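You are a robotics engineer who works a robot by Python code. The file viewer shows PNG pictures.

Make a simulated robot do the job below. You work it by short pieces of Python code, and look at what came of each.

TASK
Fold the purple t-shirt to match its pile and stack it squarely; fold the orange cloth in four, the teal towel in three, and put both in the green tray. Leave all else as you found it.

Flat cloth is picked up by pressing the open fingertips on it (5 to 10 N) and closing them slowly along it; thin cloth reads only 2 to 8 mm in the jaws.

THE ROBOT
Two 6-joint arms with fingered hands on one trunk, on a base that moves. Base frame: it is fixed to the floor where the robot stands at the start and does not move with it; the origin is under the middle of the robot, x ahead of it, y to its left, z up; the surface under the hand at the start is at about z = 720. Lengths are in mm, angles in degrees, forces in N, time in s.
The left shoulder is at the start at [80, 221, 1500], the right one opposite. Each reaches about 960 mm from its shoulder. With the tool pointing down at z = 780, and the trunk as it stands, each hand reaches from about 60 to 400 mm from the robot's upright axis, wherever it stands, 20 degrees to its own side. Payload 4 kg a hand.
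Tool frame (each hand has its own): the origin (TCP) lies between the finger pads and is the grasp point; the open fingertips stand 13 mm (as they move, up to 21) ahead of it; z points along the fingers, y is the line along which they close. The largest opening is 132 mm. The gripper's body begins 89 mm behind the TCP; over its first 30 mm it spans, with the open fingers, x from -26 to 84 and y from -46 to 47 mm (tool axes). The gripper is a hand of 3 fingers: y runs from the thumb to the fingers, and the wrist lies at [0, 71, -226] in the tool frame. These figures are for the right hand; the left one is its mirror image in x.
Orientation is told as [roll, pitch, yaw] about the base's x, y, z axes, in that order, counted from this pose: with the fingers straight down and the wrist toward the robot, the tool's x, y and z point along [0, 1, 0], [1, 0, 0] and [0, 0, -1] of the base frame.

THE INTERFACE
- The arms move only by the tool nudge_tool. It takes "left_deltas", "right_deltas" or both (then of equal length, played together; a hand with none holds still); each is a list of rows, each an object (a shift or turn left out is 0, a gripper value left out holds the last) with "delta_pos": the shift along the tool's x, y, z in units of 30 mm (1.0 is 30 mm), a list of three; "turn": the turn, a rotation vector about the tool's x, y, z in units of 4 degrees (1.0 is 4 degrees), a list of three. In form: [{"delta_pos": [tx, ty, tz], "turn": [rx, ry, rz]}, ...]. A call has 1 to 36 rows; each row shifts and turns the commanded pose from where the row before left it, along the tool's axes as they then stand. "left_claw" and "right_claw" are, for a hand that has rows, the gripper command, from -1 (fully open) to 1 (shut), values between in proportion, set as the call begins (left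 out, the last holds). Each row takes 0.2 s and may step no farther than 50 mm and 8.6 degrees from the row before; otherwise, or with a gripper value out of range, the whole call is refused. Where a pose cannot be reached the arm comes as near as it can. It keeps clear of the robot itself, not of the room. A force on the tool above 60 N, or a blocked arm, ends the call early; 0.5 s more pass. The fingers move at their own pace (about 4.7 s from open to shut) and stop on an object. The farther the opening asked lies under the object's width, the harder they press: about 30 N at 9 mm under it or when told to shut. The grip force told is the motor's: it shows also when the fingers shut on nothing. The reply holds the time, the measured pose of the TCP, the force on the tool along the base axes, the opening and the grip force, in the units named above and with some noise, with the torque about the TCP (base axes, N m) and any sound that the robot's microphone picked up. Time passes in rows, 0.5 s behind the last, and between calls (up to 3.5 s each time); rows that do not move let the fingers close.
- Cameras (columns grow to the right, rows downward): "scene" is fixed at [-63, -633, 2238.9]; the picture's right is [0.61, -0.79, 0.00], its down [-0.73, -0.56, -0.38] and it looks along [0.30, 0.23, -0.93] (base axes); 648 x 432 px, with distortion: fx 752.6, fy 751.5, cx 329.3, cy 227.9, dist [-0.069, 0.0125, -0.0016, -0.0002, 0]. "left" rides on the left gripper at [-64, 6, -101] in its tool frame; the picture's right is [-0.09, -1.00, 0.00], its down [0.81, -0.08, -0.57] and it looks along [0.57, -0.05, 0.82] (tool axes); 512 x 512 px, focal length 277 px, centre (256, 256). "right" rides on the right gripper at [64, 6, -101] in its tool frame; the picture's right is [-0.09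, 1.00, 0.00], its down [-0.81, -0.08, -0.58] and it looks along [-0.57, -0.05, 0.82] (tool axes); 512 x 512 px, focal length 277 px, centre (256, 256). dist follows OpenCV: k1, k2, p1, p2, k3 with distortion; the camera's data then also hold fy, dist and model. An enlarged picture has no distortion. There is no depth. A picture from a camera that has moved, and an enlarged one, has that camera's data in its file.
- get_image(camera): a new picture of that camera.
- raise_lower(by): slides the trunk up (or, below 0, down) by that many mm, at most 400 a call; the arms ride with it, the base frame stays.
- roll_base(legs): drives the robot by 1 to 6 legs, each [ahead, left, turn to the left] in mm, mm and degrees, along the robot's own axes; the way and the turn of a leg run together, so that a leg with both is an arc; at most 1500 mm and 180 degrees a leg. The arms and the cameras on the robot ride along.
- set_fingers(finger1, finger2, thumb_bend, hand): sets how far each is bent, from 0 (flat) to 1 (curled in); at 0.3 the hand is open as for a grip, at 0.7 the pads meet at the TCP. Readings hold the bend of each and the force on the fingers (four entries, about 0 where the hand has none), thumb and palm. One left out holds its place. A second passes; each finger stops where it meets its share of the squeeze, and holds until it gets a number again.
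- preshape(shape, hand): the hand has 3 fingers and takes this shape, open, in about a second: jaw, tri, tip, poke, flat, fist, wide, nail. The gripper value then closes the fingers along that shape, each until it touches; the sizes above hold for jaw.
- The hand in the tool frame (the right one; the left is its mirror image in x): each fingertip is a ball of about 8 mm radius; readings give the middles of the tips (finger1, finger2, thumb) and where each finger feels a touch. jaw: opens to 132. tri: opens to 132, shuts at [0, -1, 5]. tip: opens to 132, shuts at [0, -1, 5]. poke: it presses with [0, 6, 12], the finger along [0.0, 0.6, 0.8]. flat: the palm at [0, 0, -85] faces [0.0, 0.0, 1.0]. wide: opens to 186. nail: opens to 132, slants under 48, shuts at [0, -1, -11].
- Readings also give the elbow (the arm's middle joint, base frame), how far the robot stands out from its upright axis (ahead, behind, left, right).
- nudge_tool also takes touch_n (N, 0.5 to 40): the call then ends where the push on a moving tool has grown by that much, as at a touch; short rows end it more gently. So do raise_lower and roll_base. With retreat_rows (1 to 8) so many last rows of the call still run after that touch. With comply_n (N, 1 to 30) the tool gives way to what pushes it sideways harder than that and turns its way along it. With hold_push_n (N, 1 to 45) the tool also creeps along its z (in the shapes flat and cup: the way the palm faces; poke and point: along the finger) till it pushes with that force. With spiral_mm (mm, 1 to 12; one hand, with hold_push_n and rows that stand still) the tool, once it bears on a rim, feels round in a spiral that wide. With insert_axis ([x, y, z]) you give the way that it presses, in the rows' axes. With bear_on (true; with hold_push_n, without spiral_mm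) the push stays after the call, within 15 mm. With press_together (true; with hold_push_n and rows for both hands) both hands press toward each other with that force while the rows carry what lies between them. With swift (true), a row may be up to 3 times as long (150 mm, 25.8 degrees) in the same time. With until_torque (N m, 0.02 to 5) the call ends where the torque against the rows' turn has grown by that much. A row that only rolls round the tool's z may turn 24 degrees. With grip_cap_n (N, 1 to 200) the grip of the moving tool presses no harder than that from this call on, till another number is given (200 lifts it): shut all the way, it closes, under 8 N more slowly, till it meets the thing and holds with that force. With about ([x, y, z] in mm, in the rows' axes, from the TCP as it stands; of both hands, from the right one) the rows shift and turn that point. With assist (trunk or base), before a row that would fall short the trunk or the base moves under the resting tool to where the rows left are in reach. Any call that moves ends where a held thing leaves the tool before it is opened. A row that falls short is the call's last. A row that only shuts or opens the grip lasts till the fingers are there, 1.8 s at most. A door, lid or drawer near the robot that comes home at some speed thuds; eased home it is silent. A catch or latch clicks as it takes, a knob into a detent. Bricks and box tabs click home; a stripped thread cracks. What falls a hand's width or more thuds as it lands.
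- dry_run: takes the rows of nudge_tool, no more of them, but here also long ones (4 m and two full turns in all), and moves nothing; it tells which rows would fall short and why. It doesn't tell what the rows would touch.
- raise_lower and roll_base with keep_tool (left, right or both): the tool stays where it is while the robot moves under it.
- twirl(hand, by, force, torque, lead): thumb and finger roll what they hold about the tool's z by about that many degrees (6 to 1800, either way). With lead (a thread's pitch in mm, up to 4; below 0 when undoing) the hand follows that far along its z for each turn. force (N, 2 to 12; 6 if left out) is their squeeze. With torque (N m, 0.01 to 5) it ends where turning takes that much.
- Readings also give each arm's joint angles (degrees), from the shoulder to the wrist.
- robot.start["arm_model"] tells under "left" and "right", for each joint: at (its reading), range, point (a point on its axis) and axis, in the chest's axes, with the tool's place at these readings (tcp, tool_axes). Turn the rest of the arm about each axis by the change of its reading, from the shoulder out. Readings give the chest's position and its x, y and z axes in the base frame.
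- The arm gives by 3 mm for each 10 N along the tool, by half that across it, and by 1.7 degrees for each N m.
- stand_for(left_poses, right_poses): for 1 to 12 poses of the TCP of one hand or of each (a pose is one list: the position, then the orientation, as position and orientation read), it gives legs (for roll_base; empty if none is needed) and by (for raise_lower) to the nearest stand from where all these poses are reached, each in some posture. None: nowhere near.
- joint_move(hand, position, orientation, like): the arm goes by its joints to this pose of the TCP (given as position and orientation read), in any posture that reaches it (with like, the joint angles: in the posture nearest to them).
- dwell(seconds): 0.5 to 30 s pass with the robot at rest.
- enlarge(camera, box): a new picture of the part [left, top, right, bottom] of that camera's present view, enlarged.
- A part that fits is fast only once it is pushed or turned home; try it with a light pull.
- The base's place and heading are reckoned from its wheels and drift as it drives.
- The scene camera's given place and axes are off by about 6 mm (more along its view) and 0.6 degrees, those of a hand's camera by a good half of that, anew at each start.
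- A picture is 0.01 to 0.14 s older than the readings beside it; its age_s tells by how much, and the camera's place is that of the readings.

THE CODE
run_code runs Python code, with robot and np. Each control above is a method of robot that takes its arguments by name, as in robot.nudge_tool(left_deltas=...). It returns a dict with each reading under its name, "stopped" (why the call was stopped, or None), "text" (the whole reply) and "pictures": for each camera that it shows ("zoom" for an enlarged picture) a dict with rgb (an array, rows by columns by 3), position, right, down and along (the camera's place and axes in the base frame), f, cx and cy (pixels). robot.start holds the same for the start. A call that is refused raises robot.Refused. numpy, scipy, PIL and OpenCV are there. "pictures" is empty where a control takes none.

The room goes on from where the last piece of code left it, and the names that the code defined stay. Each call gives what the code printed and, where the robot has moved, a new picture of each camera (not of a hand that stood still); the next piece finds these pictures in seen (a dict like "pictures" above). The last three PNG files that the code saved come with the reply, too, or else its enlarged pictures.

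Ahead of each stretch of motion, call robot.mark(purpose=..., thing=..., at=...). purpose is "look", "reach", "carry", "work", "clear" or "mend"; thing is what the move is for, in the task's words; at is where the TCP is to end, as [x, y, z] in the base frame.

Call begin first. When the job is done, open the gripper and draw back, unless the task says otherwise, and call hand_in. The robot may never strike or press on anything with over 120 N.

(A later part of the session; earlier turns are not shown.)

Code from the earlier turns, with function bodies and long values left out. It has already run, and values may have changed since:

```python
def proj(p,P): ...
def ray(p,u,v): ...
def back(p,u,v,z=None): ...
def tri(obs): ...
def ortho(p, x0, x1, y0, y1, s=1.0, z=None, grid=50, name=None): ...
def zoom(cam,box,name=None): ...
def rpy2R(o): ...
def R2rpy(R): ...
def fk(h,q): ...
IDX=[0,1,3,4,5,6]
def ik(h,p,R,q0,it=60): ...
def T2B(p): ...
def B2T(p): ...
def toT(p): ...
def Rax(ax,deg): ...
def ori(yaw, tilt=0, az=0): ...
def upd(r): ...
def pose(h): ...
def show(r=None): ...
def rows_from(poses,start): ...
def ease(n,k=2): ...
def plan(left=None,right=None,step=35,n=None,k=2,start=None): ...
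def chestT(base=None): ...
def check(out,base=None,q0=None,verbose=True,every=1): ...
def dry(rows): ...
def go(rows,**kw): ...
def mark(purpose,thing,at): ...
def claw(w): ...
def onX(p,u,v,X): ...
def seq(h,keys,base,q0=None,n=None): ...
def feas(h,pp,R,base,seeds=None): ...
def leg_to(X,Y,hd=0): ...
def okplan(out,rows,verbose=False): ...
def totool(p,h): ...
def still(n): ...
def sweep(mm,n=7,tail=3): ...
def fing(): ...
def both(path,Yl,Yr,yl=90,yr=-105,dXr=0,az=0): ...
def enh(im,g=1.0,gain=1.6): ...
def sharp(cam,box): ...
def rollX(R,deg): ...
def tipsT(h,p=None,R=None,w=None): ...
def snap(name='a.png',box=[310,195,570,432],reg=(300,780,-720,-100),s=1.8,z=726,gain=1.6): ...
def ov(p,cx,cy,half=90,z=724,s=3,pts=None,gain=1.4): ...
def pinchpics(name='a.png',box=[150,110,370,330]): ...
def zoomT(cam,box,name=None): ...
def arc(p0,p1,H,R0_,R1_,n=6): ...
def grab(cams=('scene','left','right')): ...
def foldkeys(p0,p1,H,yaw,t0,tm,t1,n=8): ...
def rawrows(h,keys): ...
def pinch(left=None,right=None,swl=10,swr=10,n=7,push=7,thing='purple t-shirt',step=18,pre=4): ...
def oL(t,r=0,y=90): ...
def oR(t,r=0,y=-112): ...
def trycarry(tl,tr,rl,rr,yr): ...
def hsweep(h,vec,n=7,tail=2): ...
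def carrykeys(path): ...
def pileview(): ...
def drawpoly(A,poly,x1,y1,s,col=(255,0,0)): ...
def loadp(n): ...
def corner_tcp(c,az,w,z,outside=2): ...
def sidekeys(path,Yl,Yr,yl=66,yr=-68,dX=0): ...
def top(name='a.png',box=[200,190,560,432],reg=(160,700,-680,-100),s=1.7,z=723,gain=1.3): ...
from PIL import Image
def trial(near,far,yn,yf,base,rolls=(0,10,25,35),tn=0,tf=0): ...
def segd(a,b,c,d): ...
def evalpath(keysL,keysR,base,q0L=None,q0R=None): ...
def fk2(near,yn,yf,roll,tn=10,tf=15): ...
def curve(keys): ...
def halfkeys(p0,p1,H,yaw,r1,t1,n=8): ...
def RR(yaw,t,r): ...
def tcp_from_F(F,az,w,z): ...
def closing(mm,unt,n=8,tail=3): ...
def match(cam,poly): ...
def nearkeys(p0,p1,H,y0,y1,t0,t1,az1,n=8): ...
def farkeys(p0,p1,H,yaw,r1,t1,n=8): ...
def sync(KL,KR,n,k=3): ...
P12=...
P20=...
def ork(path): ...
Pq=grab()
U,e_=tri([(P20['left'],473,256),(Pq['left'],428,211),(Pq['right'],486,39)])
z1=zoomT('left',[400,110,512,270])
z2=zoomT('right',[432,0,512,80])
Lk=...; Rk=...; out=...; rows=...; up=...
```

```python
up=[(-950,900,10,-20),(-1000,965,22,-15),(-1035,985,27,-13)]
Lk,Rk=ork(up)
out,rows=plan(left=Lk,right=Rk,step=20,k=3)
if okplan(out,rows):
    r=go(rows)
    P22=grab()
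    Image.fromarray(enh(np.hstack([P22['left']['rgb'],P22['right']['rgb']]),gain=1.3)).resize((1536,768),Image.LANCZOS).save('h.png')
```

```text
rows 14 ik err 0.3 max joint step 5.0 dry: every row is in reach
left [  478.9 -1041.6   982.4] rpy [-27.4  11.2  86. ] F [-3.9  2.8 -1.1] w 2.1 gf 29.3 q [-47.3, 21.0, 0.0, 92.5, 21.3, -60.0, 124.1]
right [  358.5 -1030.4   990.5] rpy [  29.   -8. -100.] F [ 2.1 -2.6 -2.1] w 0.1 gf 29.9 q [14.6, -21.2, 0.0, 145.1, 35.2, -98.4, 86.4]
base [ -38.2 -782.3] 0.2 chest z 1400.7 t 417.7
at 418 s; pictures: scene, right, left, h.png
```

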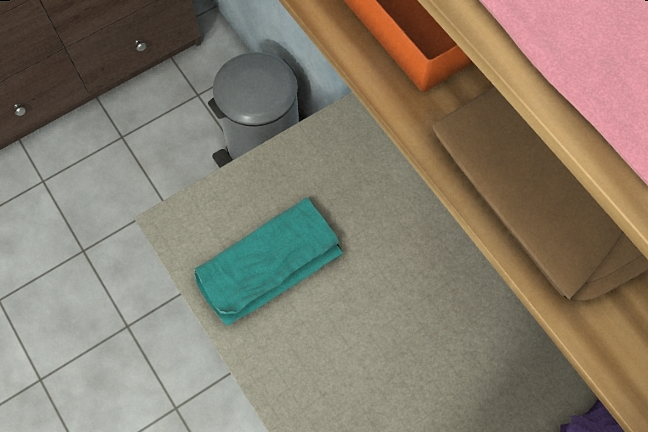

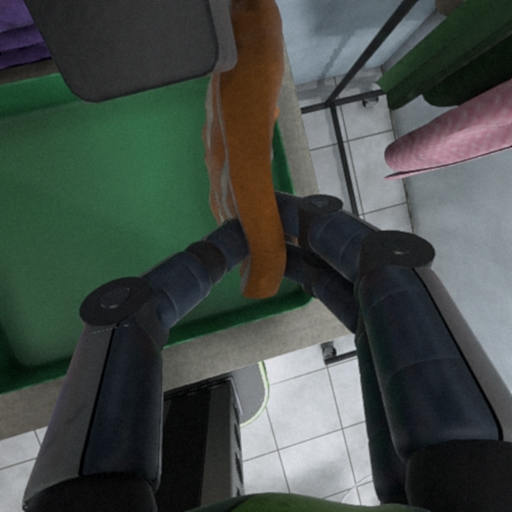

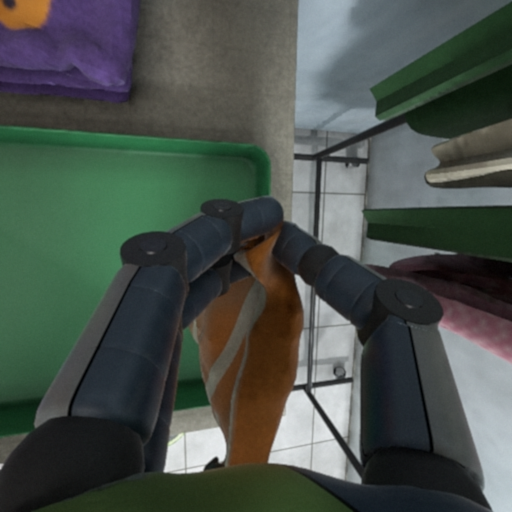

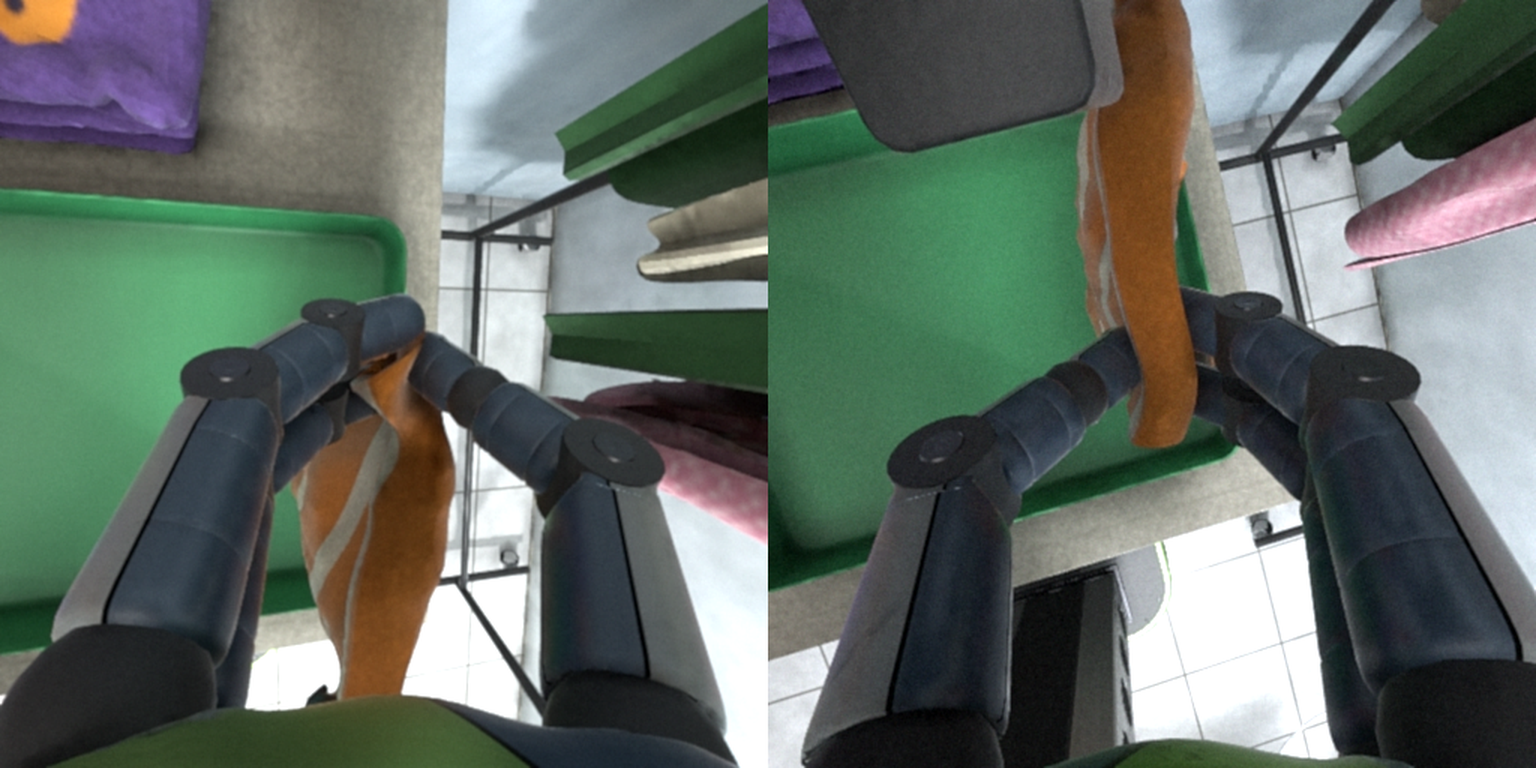

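```python
path=[(-1085,984,28,-9),(-1120,972,29,-7),(-1121,948,28,-8),(-1088,920,24,-10),(-1038,876,17,-14),(-982,815,9,-20),(-940,772,4,-24),(-912,754,2,-26)]
Lk,Rk=ork(path)
out,rows=plan(left=Lk,right=Rk,step=17,k=3)
if okplan(out,rows,True):
    mark('mend','orange cloth',(480,-917,754))
    r=go(rows)
    P23=grab()
    Image.fromarray(enh(np.hstack([P23['left']['rgb'],P23['right']['rgb']]),gain=1.3)).resize((1536,768),Image.LANCZOS).save('h.png')
    Image.fromarray(np.hstack([enh(ortho(P23[c],250,600,-1130,-800,1.8,z=732,grid=50),gain=1.4) for c in('left','right')])).save('a.png')
```

```text
l 0 [  479. -1046.   982.] q [-48.  22.  91.  21. -60. 124.] e 0.1 elb [ 159. -689. 1068.] wr [ 383. -932. 1166.]
l 3 [  480. -1083.   980.] q [-51.  27.  83.  15. -58. 127.] e 0.0 elb [ 170. -719. 1085.] wr [ 379. -979. 1167.]
l 6 [  480. -1125.   964.] q [-55.  33.  71.  11. -52. 129.] e 0.3 elb [ 178. -752. 1108.] wr [  375. -1030.  1154.]
l 9 [  480. -1105.   925.] q [-52.  30.  70.  18. -49. 125.] e 0.0 elb [ 176. -732. 1095.] wr [  388. -1002.  1116.]
l 12 [  480. -1065.   893.] q [-47.  25.  73.  29. -51. 118.] e 0.0 elb [ 172. -700. 1077.] wr [ 407. -951. 1087.]
l 15 [  480. -1030.   860.] q [-42.  22.  72.  40. -52. 110.] e 0.0 elb [ 170. -674. 1066.] wr [ 426. -903. 1052.]
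l 18 [ 480. -996.  824.] q [-37.  20.  69.  52. -53. 100.] e 0.0 elb [ 170. -655. 1060.] wr [ 444. -857. 1011.]
l 21 [ 480. -963.  788.] q [-31.  19.  62.  63. -56.  90.] e 0.0 elb [ 177. -641. 1059.] wr [ 461. -812.  969.]
l 24 [ 480. -928.  760.] q [-26.  20.  55.  70. -61.  81.] e 0.0 elb [ 186. -629. 1060.] wr [ 474. -768.  934.]
l 26 [ 480. -917.  754.] q [-24.  20.  54.  71. -63.  79.] e 0.0 elb [ 188. -625. 1061.] wr [ 477. -755.  926.]
r 0 [  358. -1035.   990.] q [ 16. -21. 144.  36. -99.  85.] e 0.1 elb [ -50. -974. 1036.] wr [  243. -1059.  1195.]
r 3 [  358. -1072.   989.] q [  29.  -18.  142.   45. -105.   79.] e 0.0 elb [ -28. -963. 1033.] wr [  241. -1108.  1191.]
r 6 [  358. -1115.   973.] q [  39.  -15.  136.   50. -109.   72.] e 0.2 elb [  -6. -962. 1029.] wr [  237. -1160.  1171.]
r 9 [  358. -1095.   932.] q [  32.  -18.  133.   43. -102.   72.] e 0.0 elb [ -28. -957. 1033.] wr [  250. -1131.  1139.]
r 12 [  358. -1055.   899.] q [ 19. -21. 130.  35. -94.  79.] e 0.0 elb [ -49. -969. 1036.] wr [  267. -1079.  1116.]
r 15 [  358. -1020.   864.] q [  7. -20. 125.  27. -88.  89.] e 0.0 elb [ -52. -990. 1036.] wr [  286. -1029.  1089.]
r 18 [ 358. -986.  827.] q [ -4. -18. 118.  20. -83. 100.] e 0.0 elb [  -38. -1007.  1033.] wr [ 304. -981. 1057.]
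r 21 [ 358. -953.  789.] q [-14. -14. 110.  14. -80. 110.] e 0.0 elb [  -13. -1014.  1028.] wr [ 321. -932. 1022.]
r 24 [ 358. -918.  760.] q [-22. -10. 101.  10. -77. 119.] e 0.0 elb [   15. -1011.  1025.] wr [ 334. -885.  993.]
r 26 [ 358. -907.  754.] q [-24.  -9.  99.   9. -77. 121.] e 0.0 elb [   24. -1009.  1025.] wr [ 337. -871.  987.]
rows 27 ik err 0.3 max joint step 5.2 dry: every row is in reach
left [ 482.  -916.2  753.3] rpy [-4.6 25.8 85.6] F [-3.4  0.1 -1.5] w 2.1 gf 30.0 q [-24.3, 18.7, 0.0, 55.1, 71.0, -62.2, 78.9]
right [ 357.4 -906.8  754.2] rpy [   7.3  -25.3 -102.2] F [ 3.1 -2.2  1.1] w 0.0 gf 29.9 q [-24.2, -9.2, 0.0, 99.4, 8.7, -76.7, 121.6]
base [ -38.2 -782.3] 0.2 chest z 1400.7 t 425.0
at 425 s; pictures: scene, right, left, h.png, a.png
```

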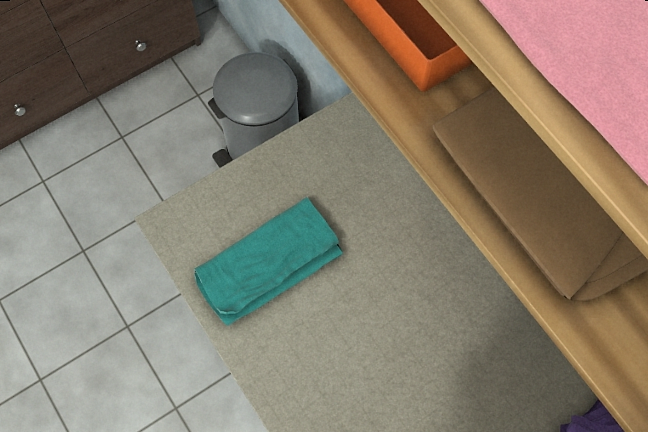

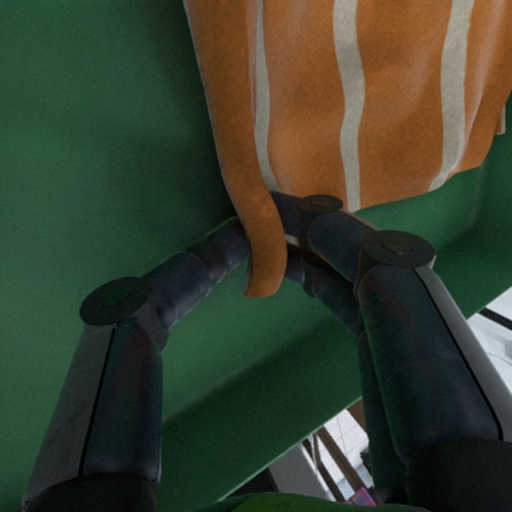

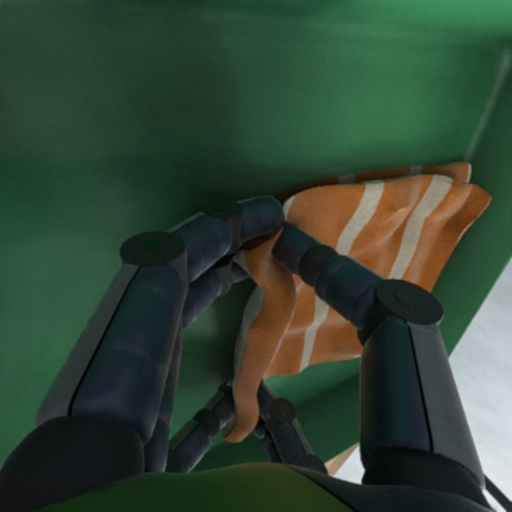

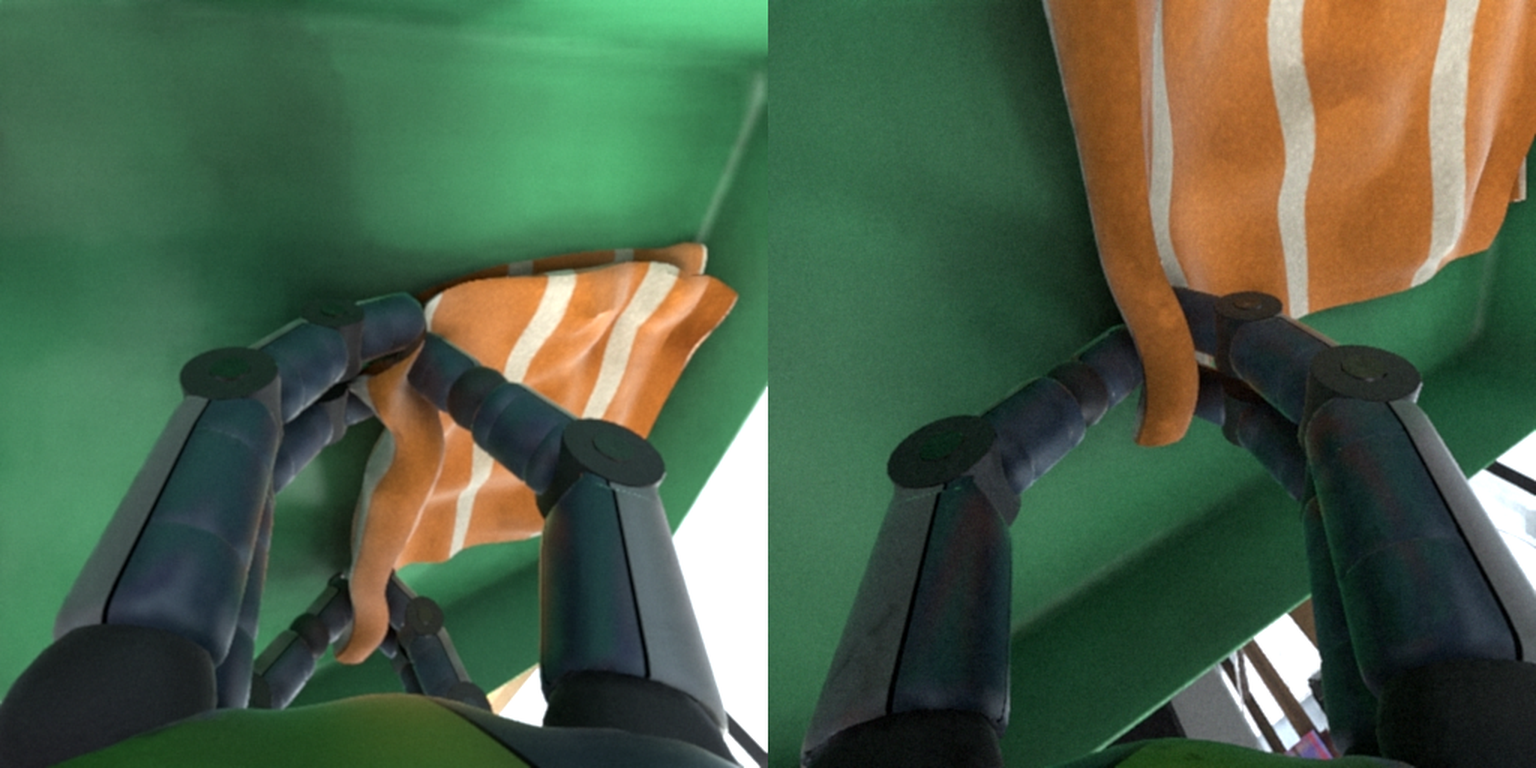

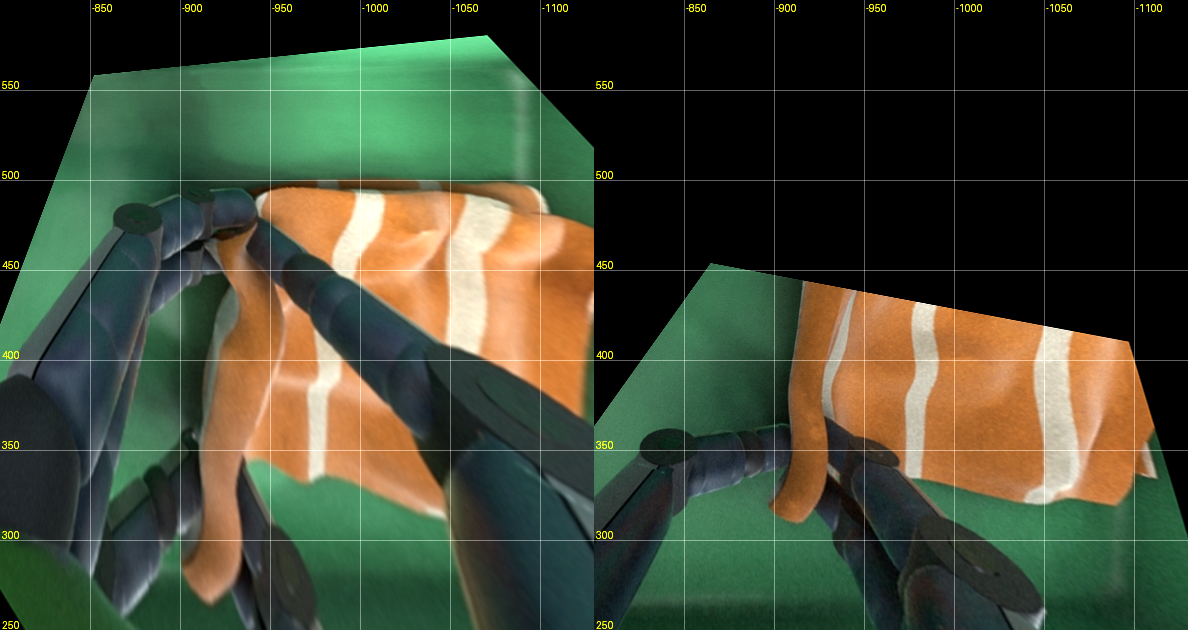

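```python
Lk=[((481,-897,751),rollX(ori(86,2),-18)),((481,-872,750),rollX(ori(86,2),-8)),((482,-846,752),rollX(ori(86,2),-2))]
Rk=[((359,-888,751),rollX(ori(-101,2),-18)),((359,-863,750),rollX(ori(-101,2),-8)),((359,-838,752),rollX(ori(-101,2),-2))]
out,rows=sync(Lk,Rk,9,2)
rows={h:still(2)+v for h,v in rows.items()}
if okplan(out,rows):
    mark('clear','orange cloth',(482,-846,752))
    r=go(rows,left_claw=claw(28),right_claw=claw(28))
    P24=grab()
    Image.fromarray(enh(np.hstack([P24['left']['rgb'],P24['right']['rgb']]),gain=1.3)).resize((1536,768),Image.LANCZOS).save('h.png')
```

```text
rows 11 ik err 0.3 max joint step 5.4 dry: every row is in reach
left [ 481.8 -845.5  751.6] rpy [-1.9  2.1 86. ] F [ 0.1  0.  -1. ] w 27.4 gf 0.0 q [-25.5, 17.3, 0.0, 65.8, 41.1, -69.2, 100.2]
right [ 358.3 -838.1  752.1] rpy [   2.2   -1.6 -101. ] F [ 0.  -0.6 -0.1] w 28.1 gf 0.0 q [-19.0, -10.6, 0.0, 99.4, 33.9, -69.1, 112.6]
base [ -38.2 -782.3] 0.2 chest z 1400.7 t 428.4
at 428 s; pictures: scene, right, left, h.png
```

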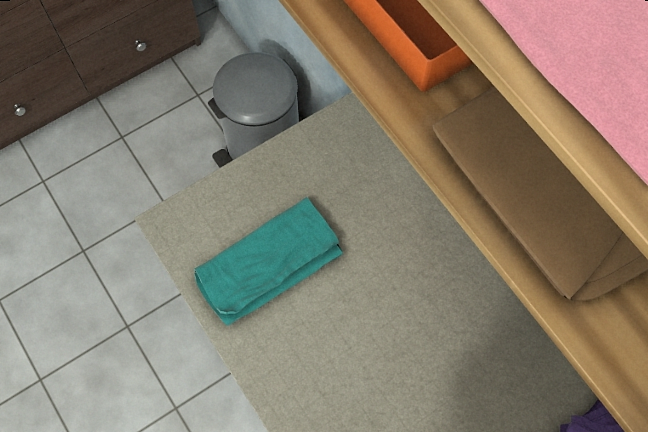

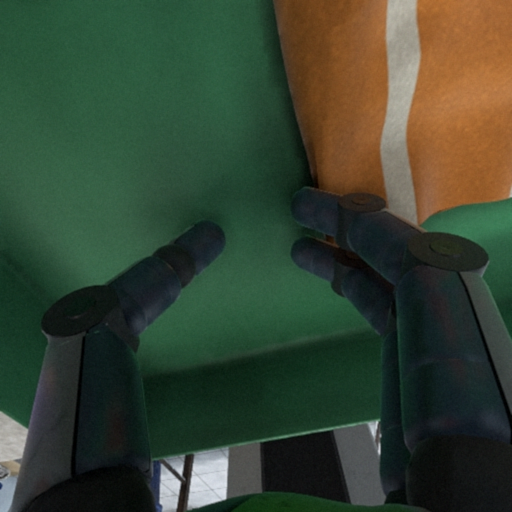

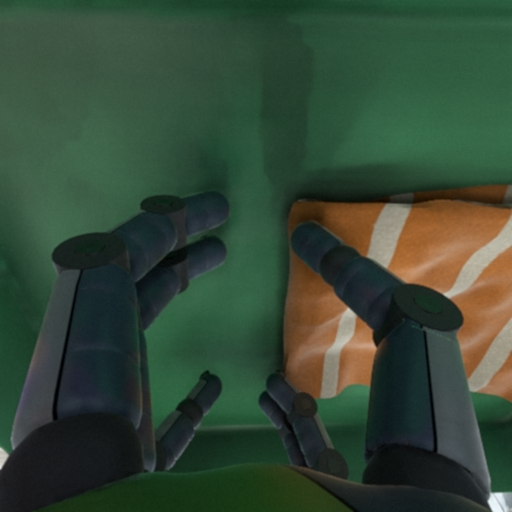

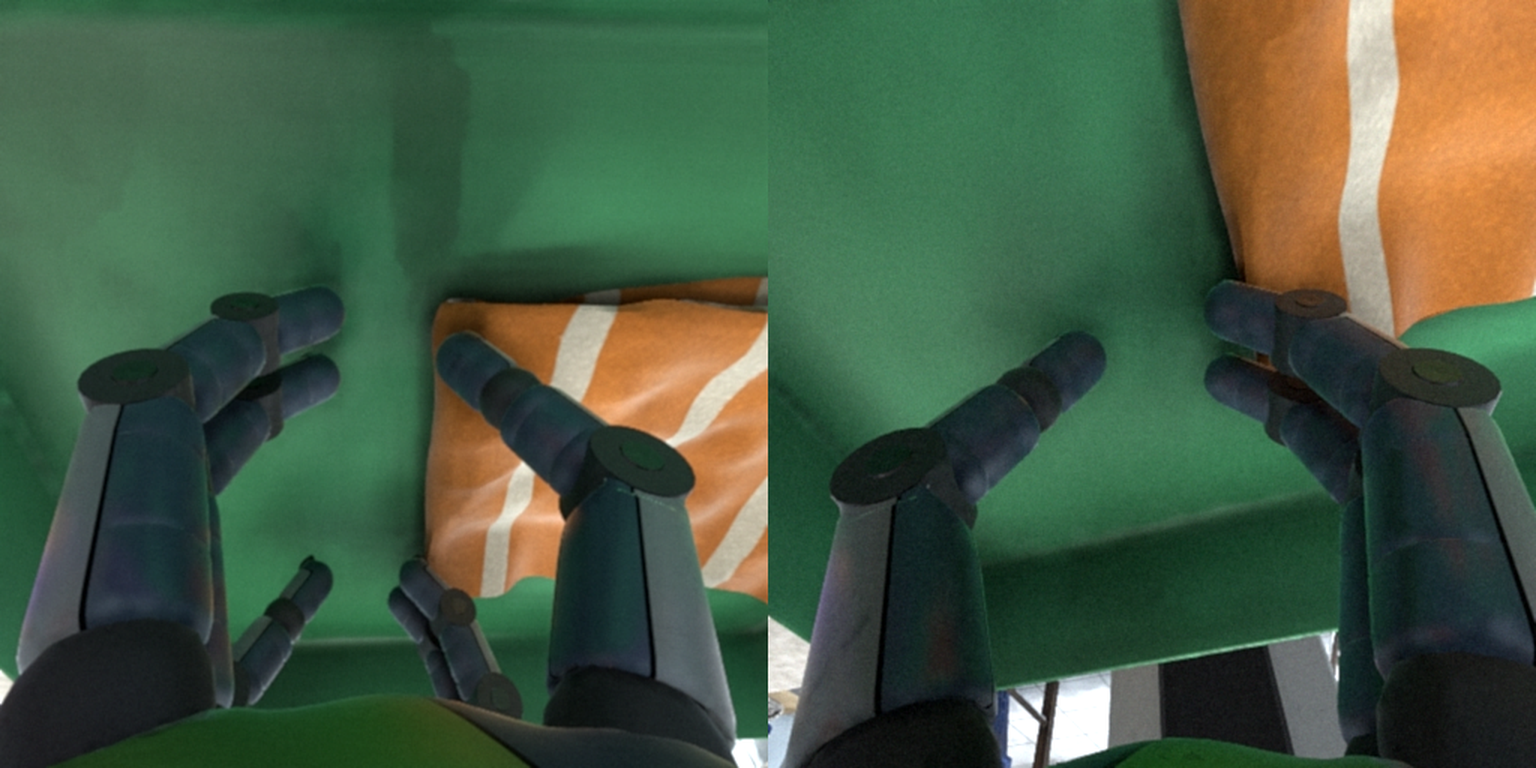

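```python
Lk=[((484,-838,785),ori(87,2)),((503,-805,835),ori(90,2)),((522,-770,850),ori(92,2))]
Rk=[((357,-831,785),ori(-99,2)),((345,-805,835),ori(-93,2)),((335,-777,850),ori(-89,2))]
out,rows=plan(left=Lk,right=Rk,step=24,k=2)
if okplan(out,rows):
    mark('clear','orange cloth',(522,-770,850))
    r=go(rows,left_claw=claw(44),right_claw=claw(44))
    P25=grab()
    Image.fromarray(enh(np.hstack([P25['left']['rgb'],P25['right']['rgb']]),gain=1.3)).resize((1536,768),Image.LANCZOS).save('h.png')
    Image.fromarray(np.hstack([enh(ortho(P25[c],230,600,-1130,-680,1.5,z=730,grid=50),gain=1.4) for c in('left','right')])).save('a.png')
```

```text
rows 8 ik err 0.3 max joint step 4.5 dry: every row is in reach
left [ 522.  -770.5  850.7] rpy [-2.1  0.1 91.9] F [-0.3 -0.2 -0.3] w 42.8 gf 0.2 q [-16.8, 16.8, 0.0, 83.5, 37.2, -84.8, 109.5]
right [ 335.1 -776.9  850.3] rpy [  2.3   0.  -89.1] F [-0.2 -0.3 -0.3] w 43.4 gf 0.1 q [-28.4, -8.7, 0.0, 113.7, 33.9, -83.3, 119.4]
base [ -38.2 -782.3] 0.2 chest z 1400.7 t 430.6
at 431 s; pictures: scene, right, left, h.png, a.png
```

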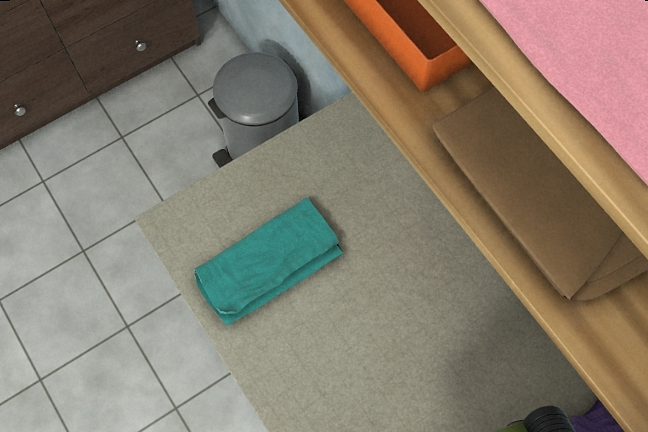

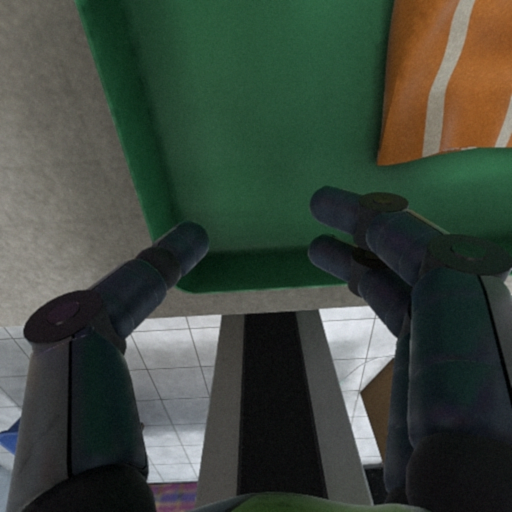

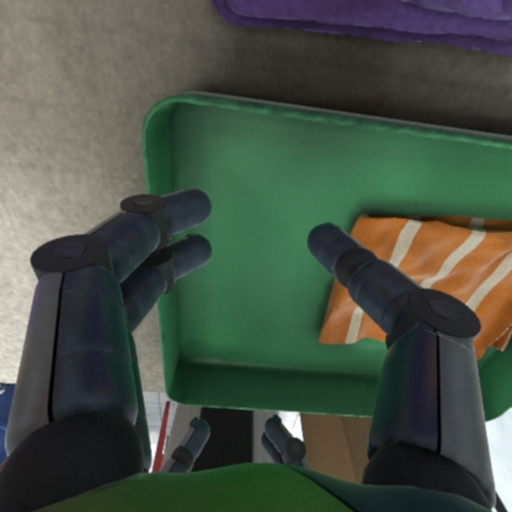

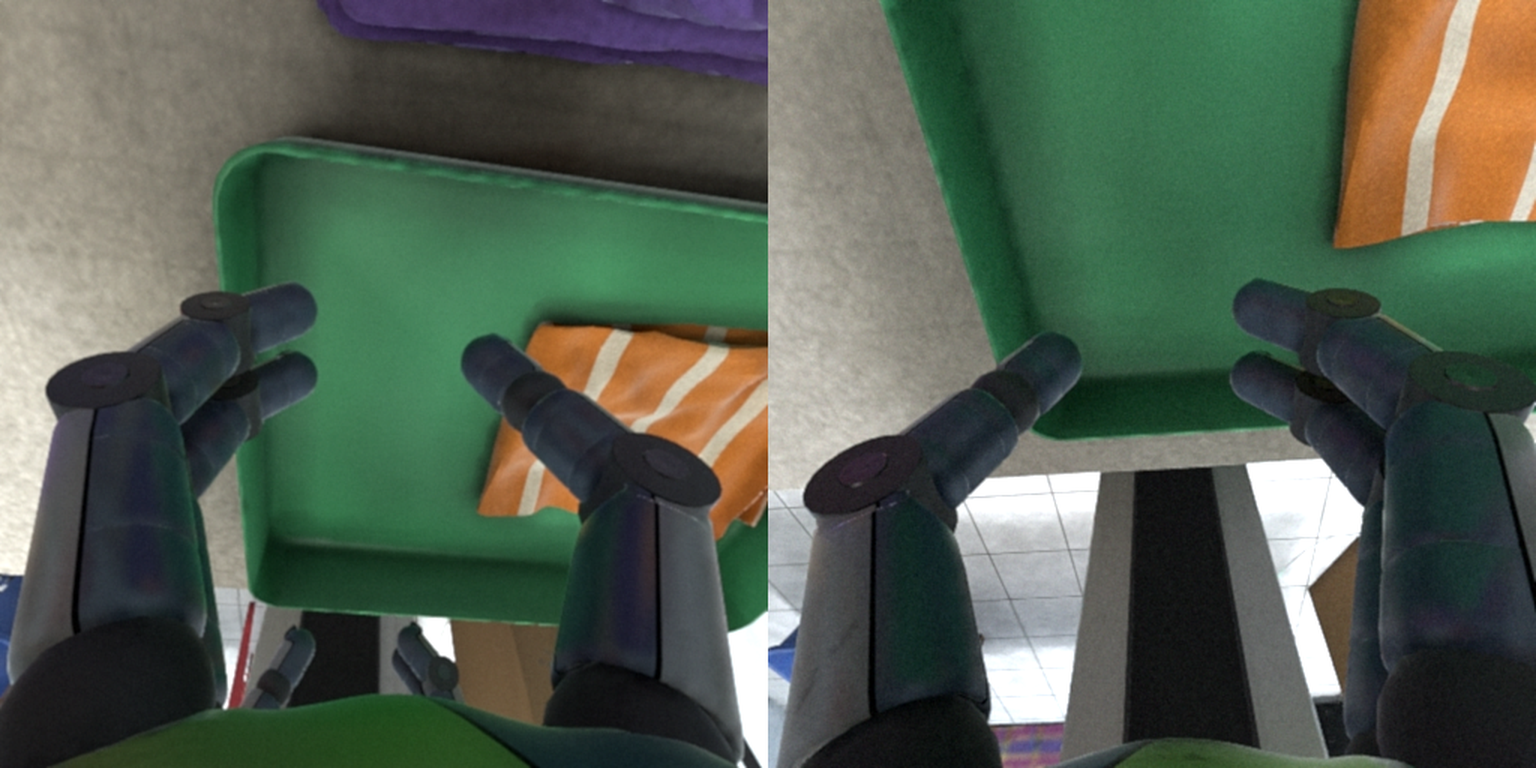

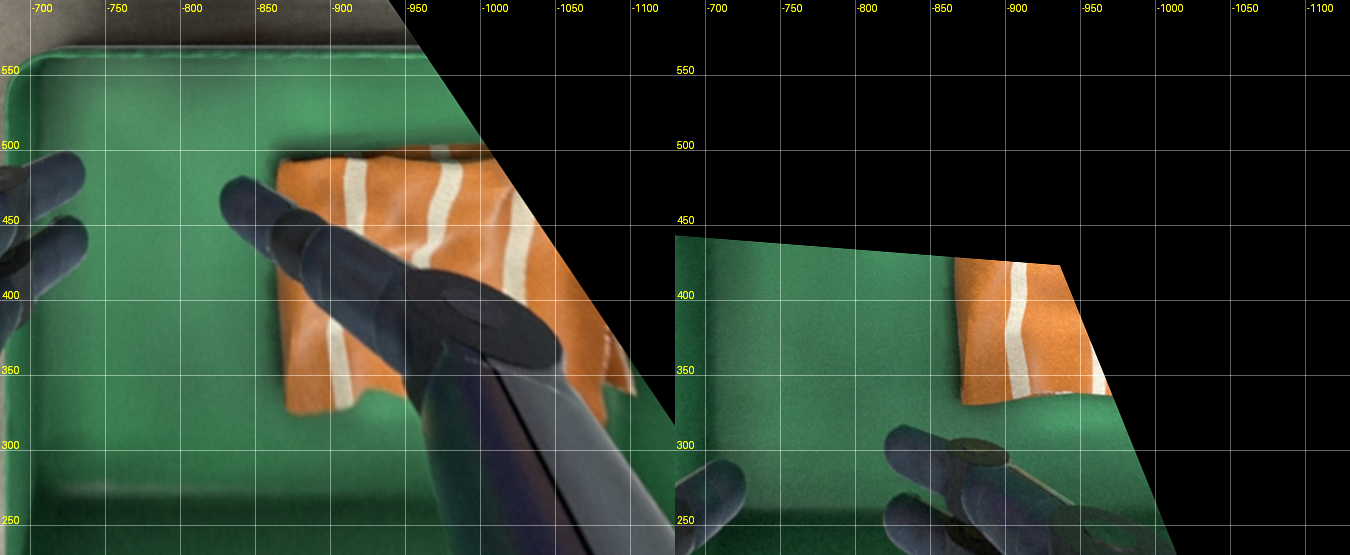

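```python
mark('reach','teal towel',(455,-38,850))
l1=leg_to(-105,-260,0.2); l2=[0,210,0]
r=upd(robot.roll_base(legs=[l1,l2])); show(r); print(r['stopped'])
P26=grab()
Image.fromarray(enh(np.hstack([P26['left']['rgb'],P26['right']['rgb']]),gain=1.3)).resize((1536,768),Image.LANCZOS).save('h.png')
Image.fromarray(np.hstack([enh(ortho(P26[c],170,550,-200,60,2,z=732,grid=50),gain=1.5) for c in('left','right')])).save('a.png')
```

```text
left [460.6 -37.5 850.7] rpy [-2.   0.  91.8] F [ 0.3 -0.4 -1.1] w 42.8 gf 0.1 q [-16.9, 17.0, 0.0, 83.4, 37.0, -84.8, 109.6]
right [273.4 -43.5 850.2] rpy [  2.3  -0.1 -89.1] F [ 0.2  0.1 -0.9] w 43.4 gf 0.1 q [-28.4, -8.6, 0.0, 113.7, 34.0, -83.4, 119.3]
base [-100.5  -49.7] 0.2 chest z 1400.7 t 435.5
None
at 435 s; pictures: scene, right, left, h.png, a.png
```

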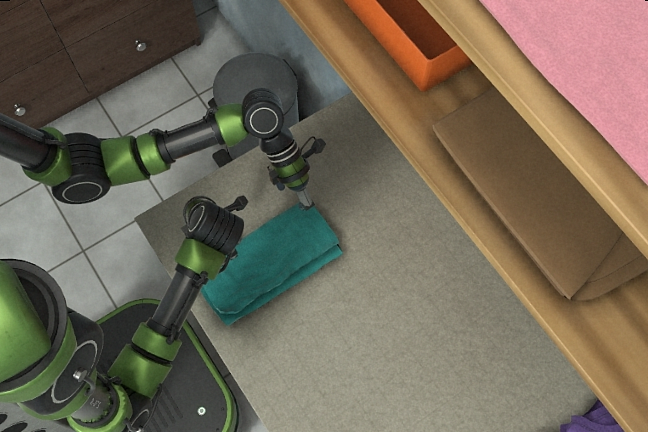

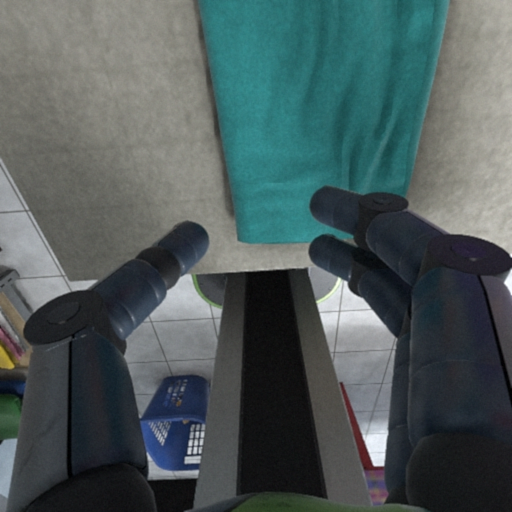

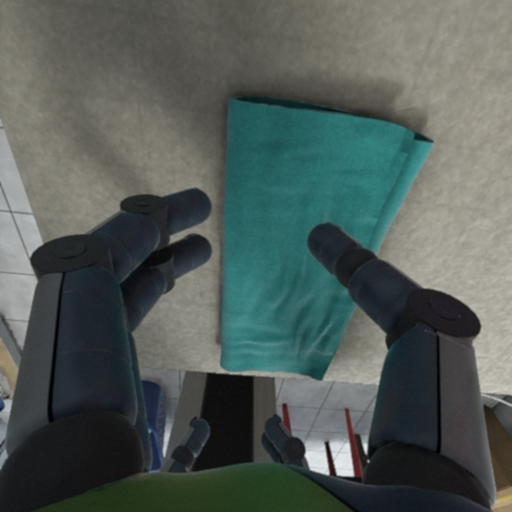

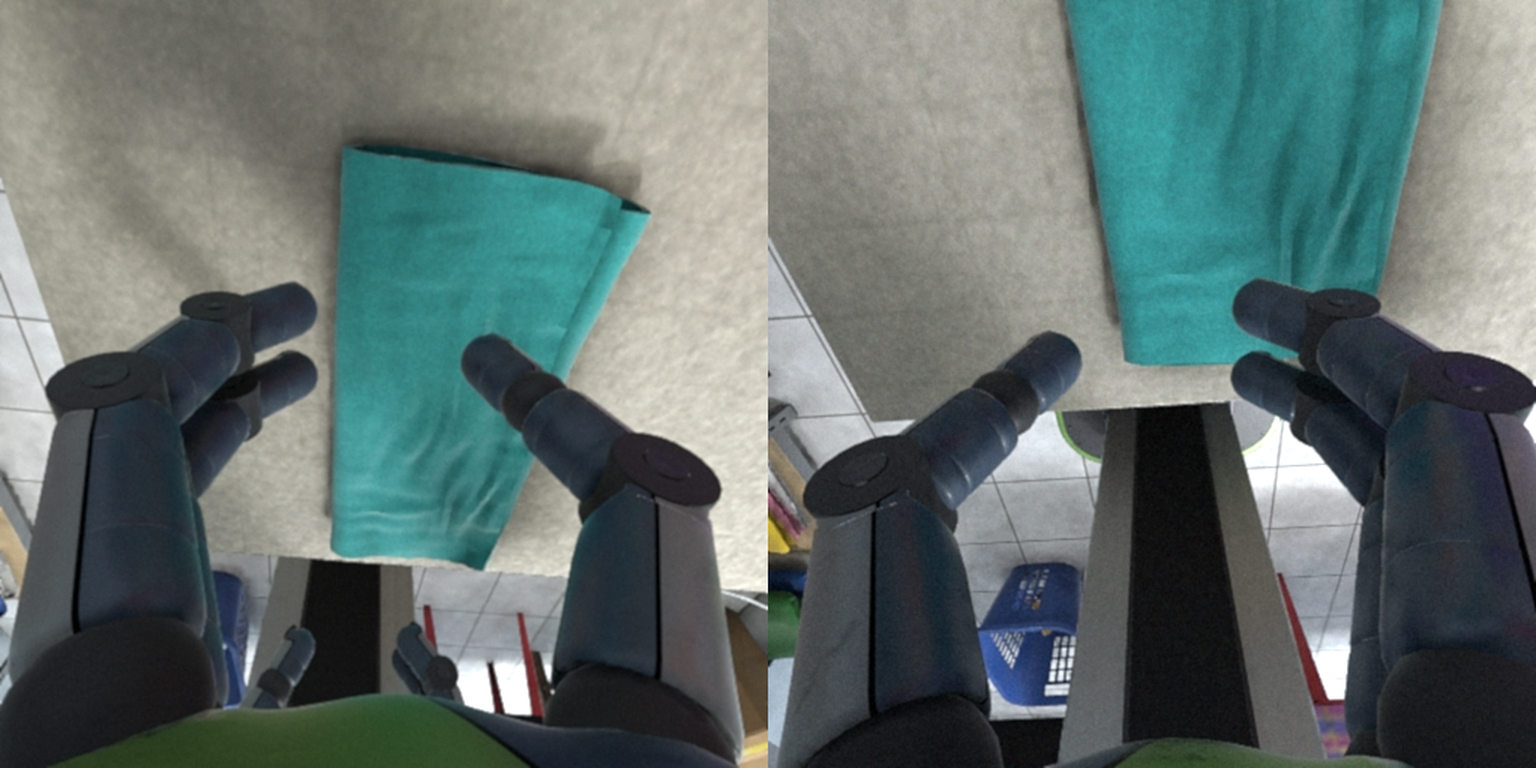

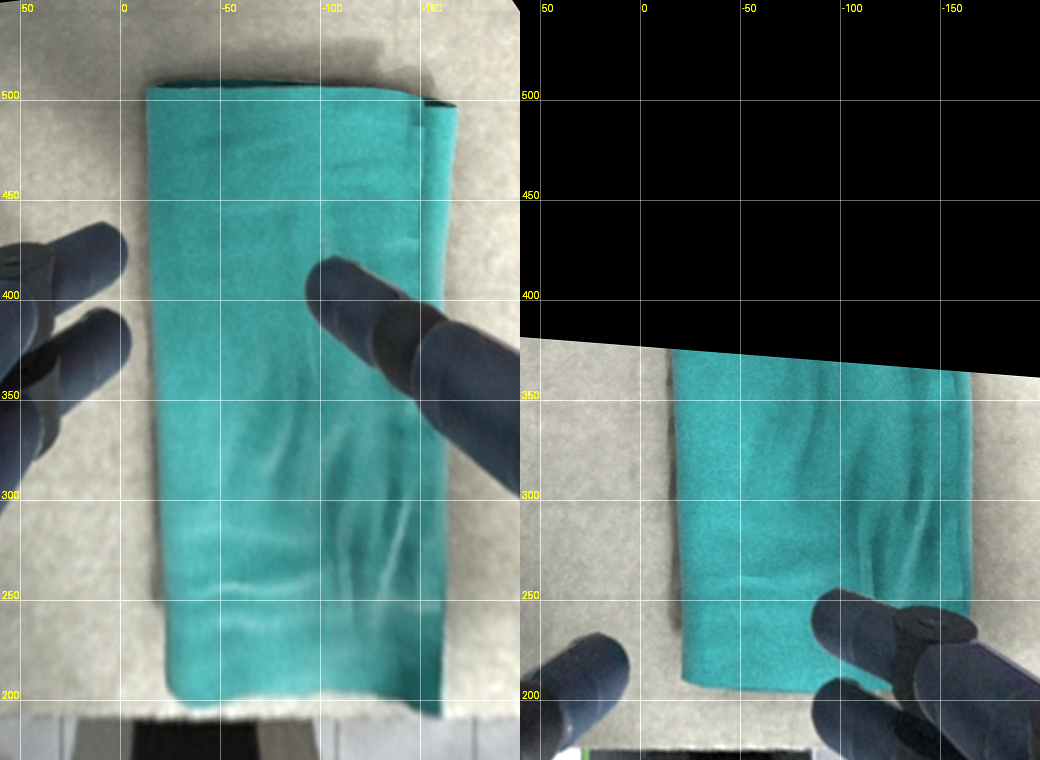

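```python
RL=ori(92,4,-88);RRr=ori(-88,4,-88)
out,rows=plan(left=[((452,-36,785),RL),((452,-36,745),RL)],right=[((262,-44,785),RRr),((262,-44,745),RRr)],step=17,k=2)
print(tipsT('left',*out['left'][-1]).round(1),tipsT('right',*out['right'][-1]).round(1))
if okplan(out,rows):
    mark('reach','teal towel',(452,-36,737))
    r=go(rows)
    r=go({h:still(5) for h in('left','right')},hold_push_n=7)
    fing()
    pinchpics('a.png',[110,90,410,390])
```

```text
[[462.6  -6.1 738. ]
 [438.9  -7.1 737.6]
 [453.6 -67.1 743.5]] [[275.2 -74.3 742.2]
 [250.9 -75.3 741.9]
 [260.8 -13.5 738.8]]
rows 9 ik err 0.2 max joint step 3.3 dry: every row is in reach
left [451.7 -36.7 745.2] rpy [-0.1  3.7 91.8] F [ 0.3 -0.9 -0.2] w 42.8 gf 0.0 q [-15.1, 17.7, 0.0, 63.8, 44.0, -72.0, 96.2]
right [261.5 -44.7 745.4] rpy [ -0.   -3.7 -88.1] F [0.6 0.1 0.5] w 43.4 gf 0.1 q [-30.8, -7.8, 0.0, 96.1, 33.0, -71.8, 113.1]
base [-100.6  -49.9] 0.2 chest z 1400.7 t 437.8
left [452.2 -37.4 738.5] rpy [-0.3  4.  91.8] F [-1.8  0.5  5.3] w 43.5 gf 0.0 q [-15.0, 18.3, 0.0, 61.6, 44.7, -70.9, 94.7]
right [262.  -45.  740.3] rpy [  0.   -3.9 -88.2] F [-0.6  0.2  4.7] w 43.4 gf 0.0 q [-30.8, -7.6, 0.0, 95.0, 33.0, -71.2, 112.6]
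base [-100.6  -49.9] 0.2 chest z 1400.8 t 439.4
left [0.0, 0.0, 0.1, 0.1, 0.1, 0.0] [[-11.6, 29.9, 4.9], [12.1, 29.8, 5.3], [-0.5, -31.0, 3.7]] [[-11.3, 29.1, 13.8], [13.2, 29.0, 13.7], None]
right [0.1, 0.0, 0.0, 0.0, 0.1, 0.0] [[12.1, 30.5, 4.9], [-10.8, 28.9, 5.1], [-0.1, -30.9, 4.1]] [None, None, [-0.6, -32.0, 13.9]]
at 439 s; pictures: scene, right, left, a.png
```

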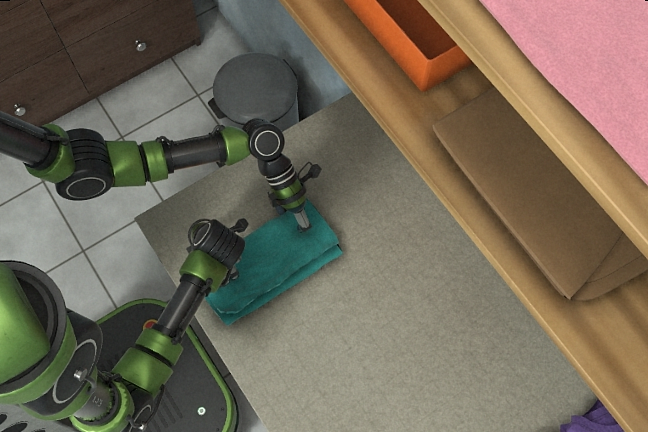

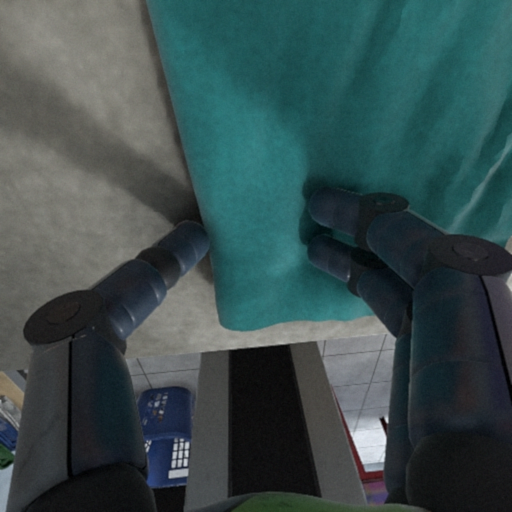

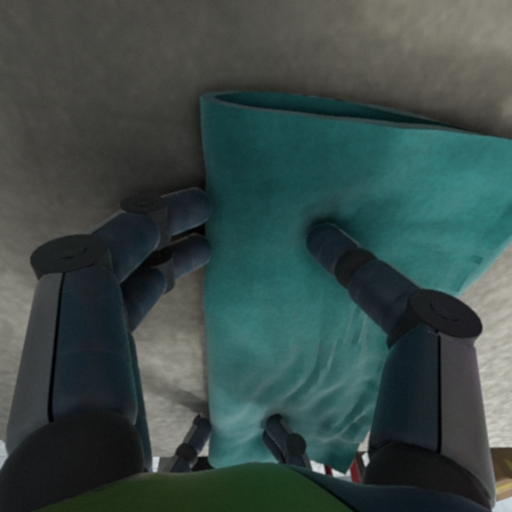

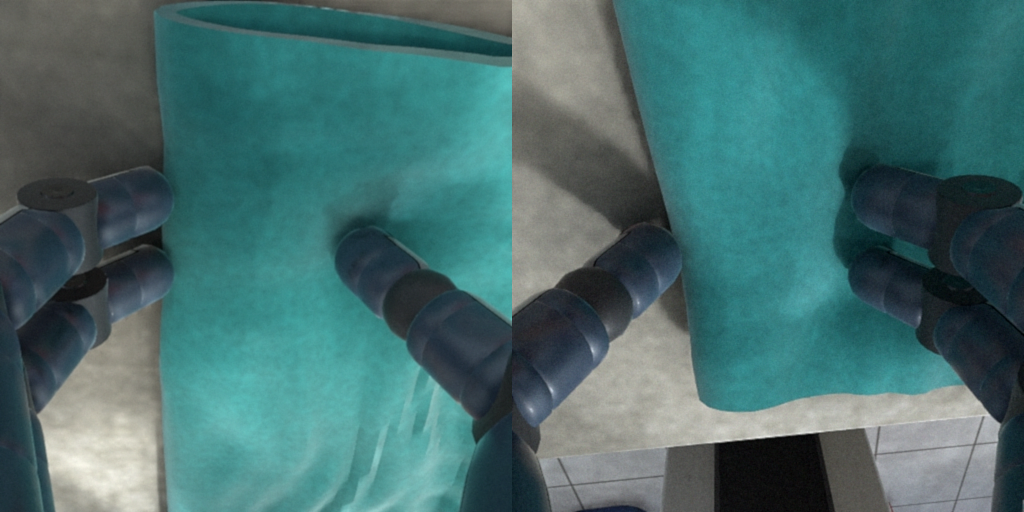

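```python
r=go({'left':closing(14,-1.2,8,5),'right':closing(-14,2.0,8,5)},hold_push_n=9,left_claw=1,right_claw=1)
fing()
pinchpics('a.png',[110,90,410,390])
```

```text
left [452.  -52.2 736.8] rpy [ 0.1  5.5 92. ] F [-3.4  0.5  8. ] w 13.0 gf 30.2 q [-16.0, 19.1, 0.0, 59.6, 46.5, -69.4, 94.5]
right [263.2 -58.9 739.3] rpy [  0.1  -6.  -88.3] F [ 2.6 -0.1  8.6] w 10.7 gf 30.2 q [-29.9, -7.9, 0.0, 95.4, 31.1, -72.3, 112.5]
base [-100.6  -50. ] 0.2 chest z 1400.8 t 442.3
left [0.1, 0.0, 0.0, 0.1, 0.0, 0.0] [[-12.1, 3.1, 5.7], [12.3, 1.8, 3.3], [0.0, -21.6, 2.5]] [[-11.3, 29.1, 13.8], [13.2, 29.0, 13.7], None]
right [0.0, 0.0, 0.0, 0.1, 0.0, 0.1] [[12.0, 15.6, 4.1], [-12.7, 14.3, 4.2], [0.1, -6.8, 2.1]] [None, None, [-0.6, -32.0, 13.9]]
at 442 s; pictures: scene, right, left, a.png
```

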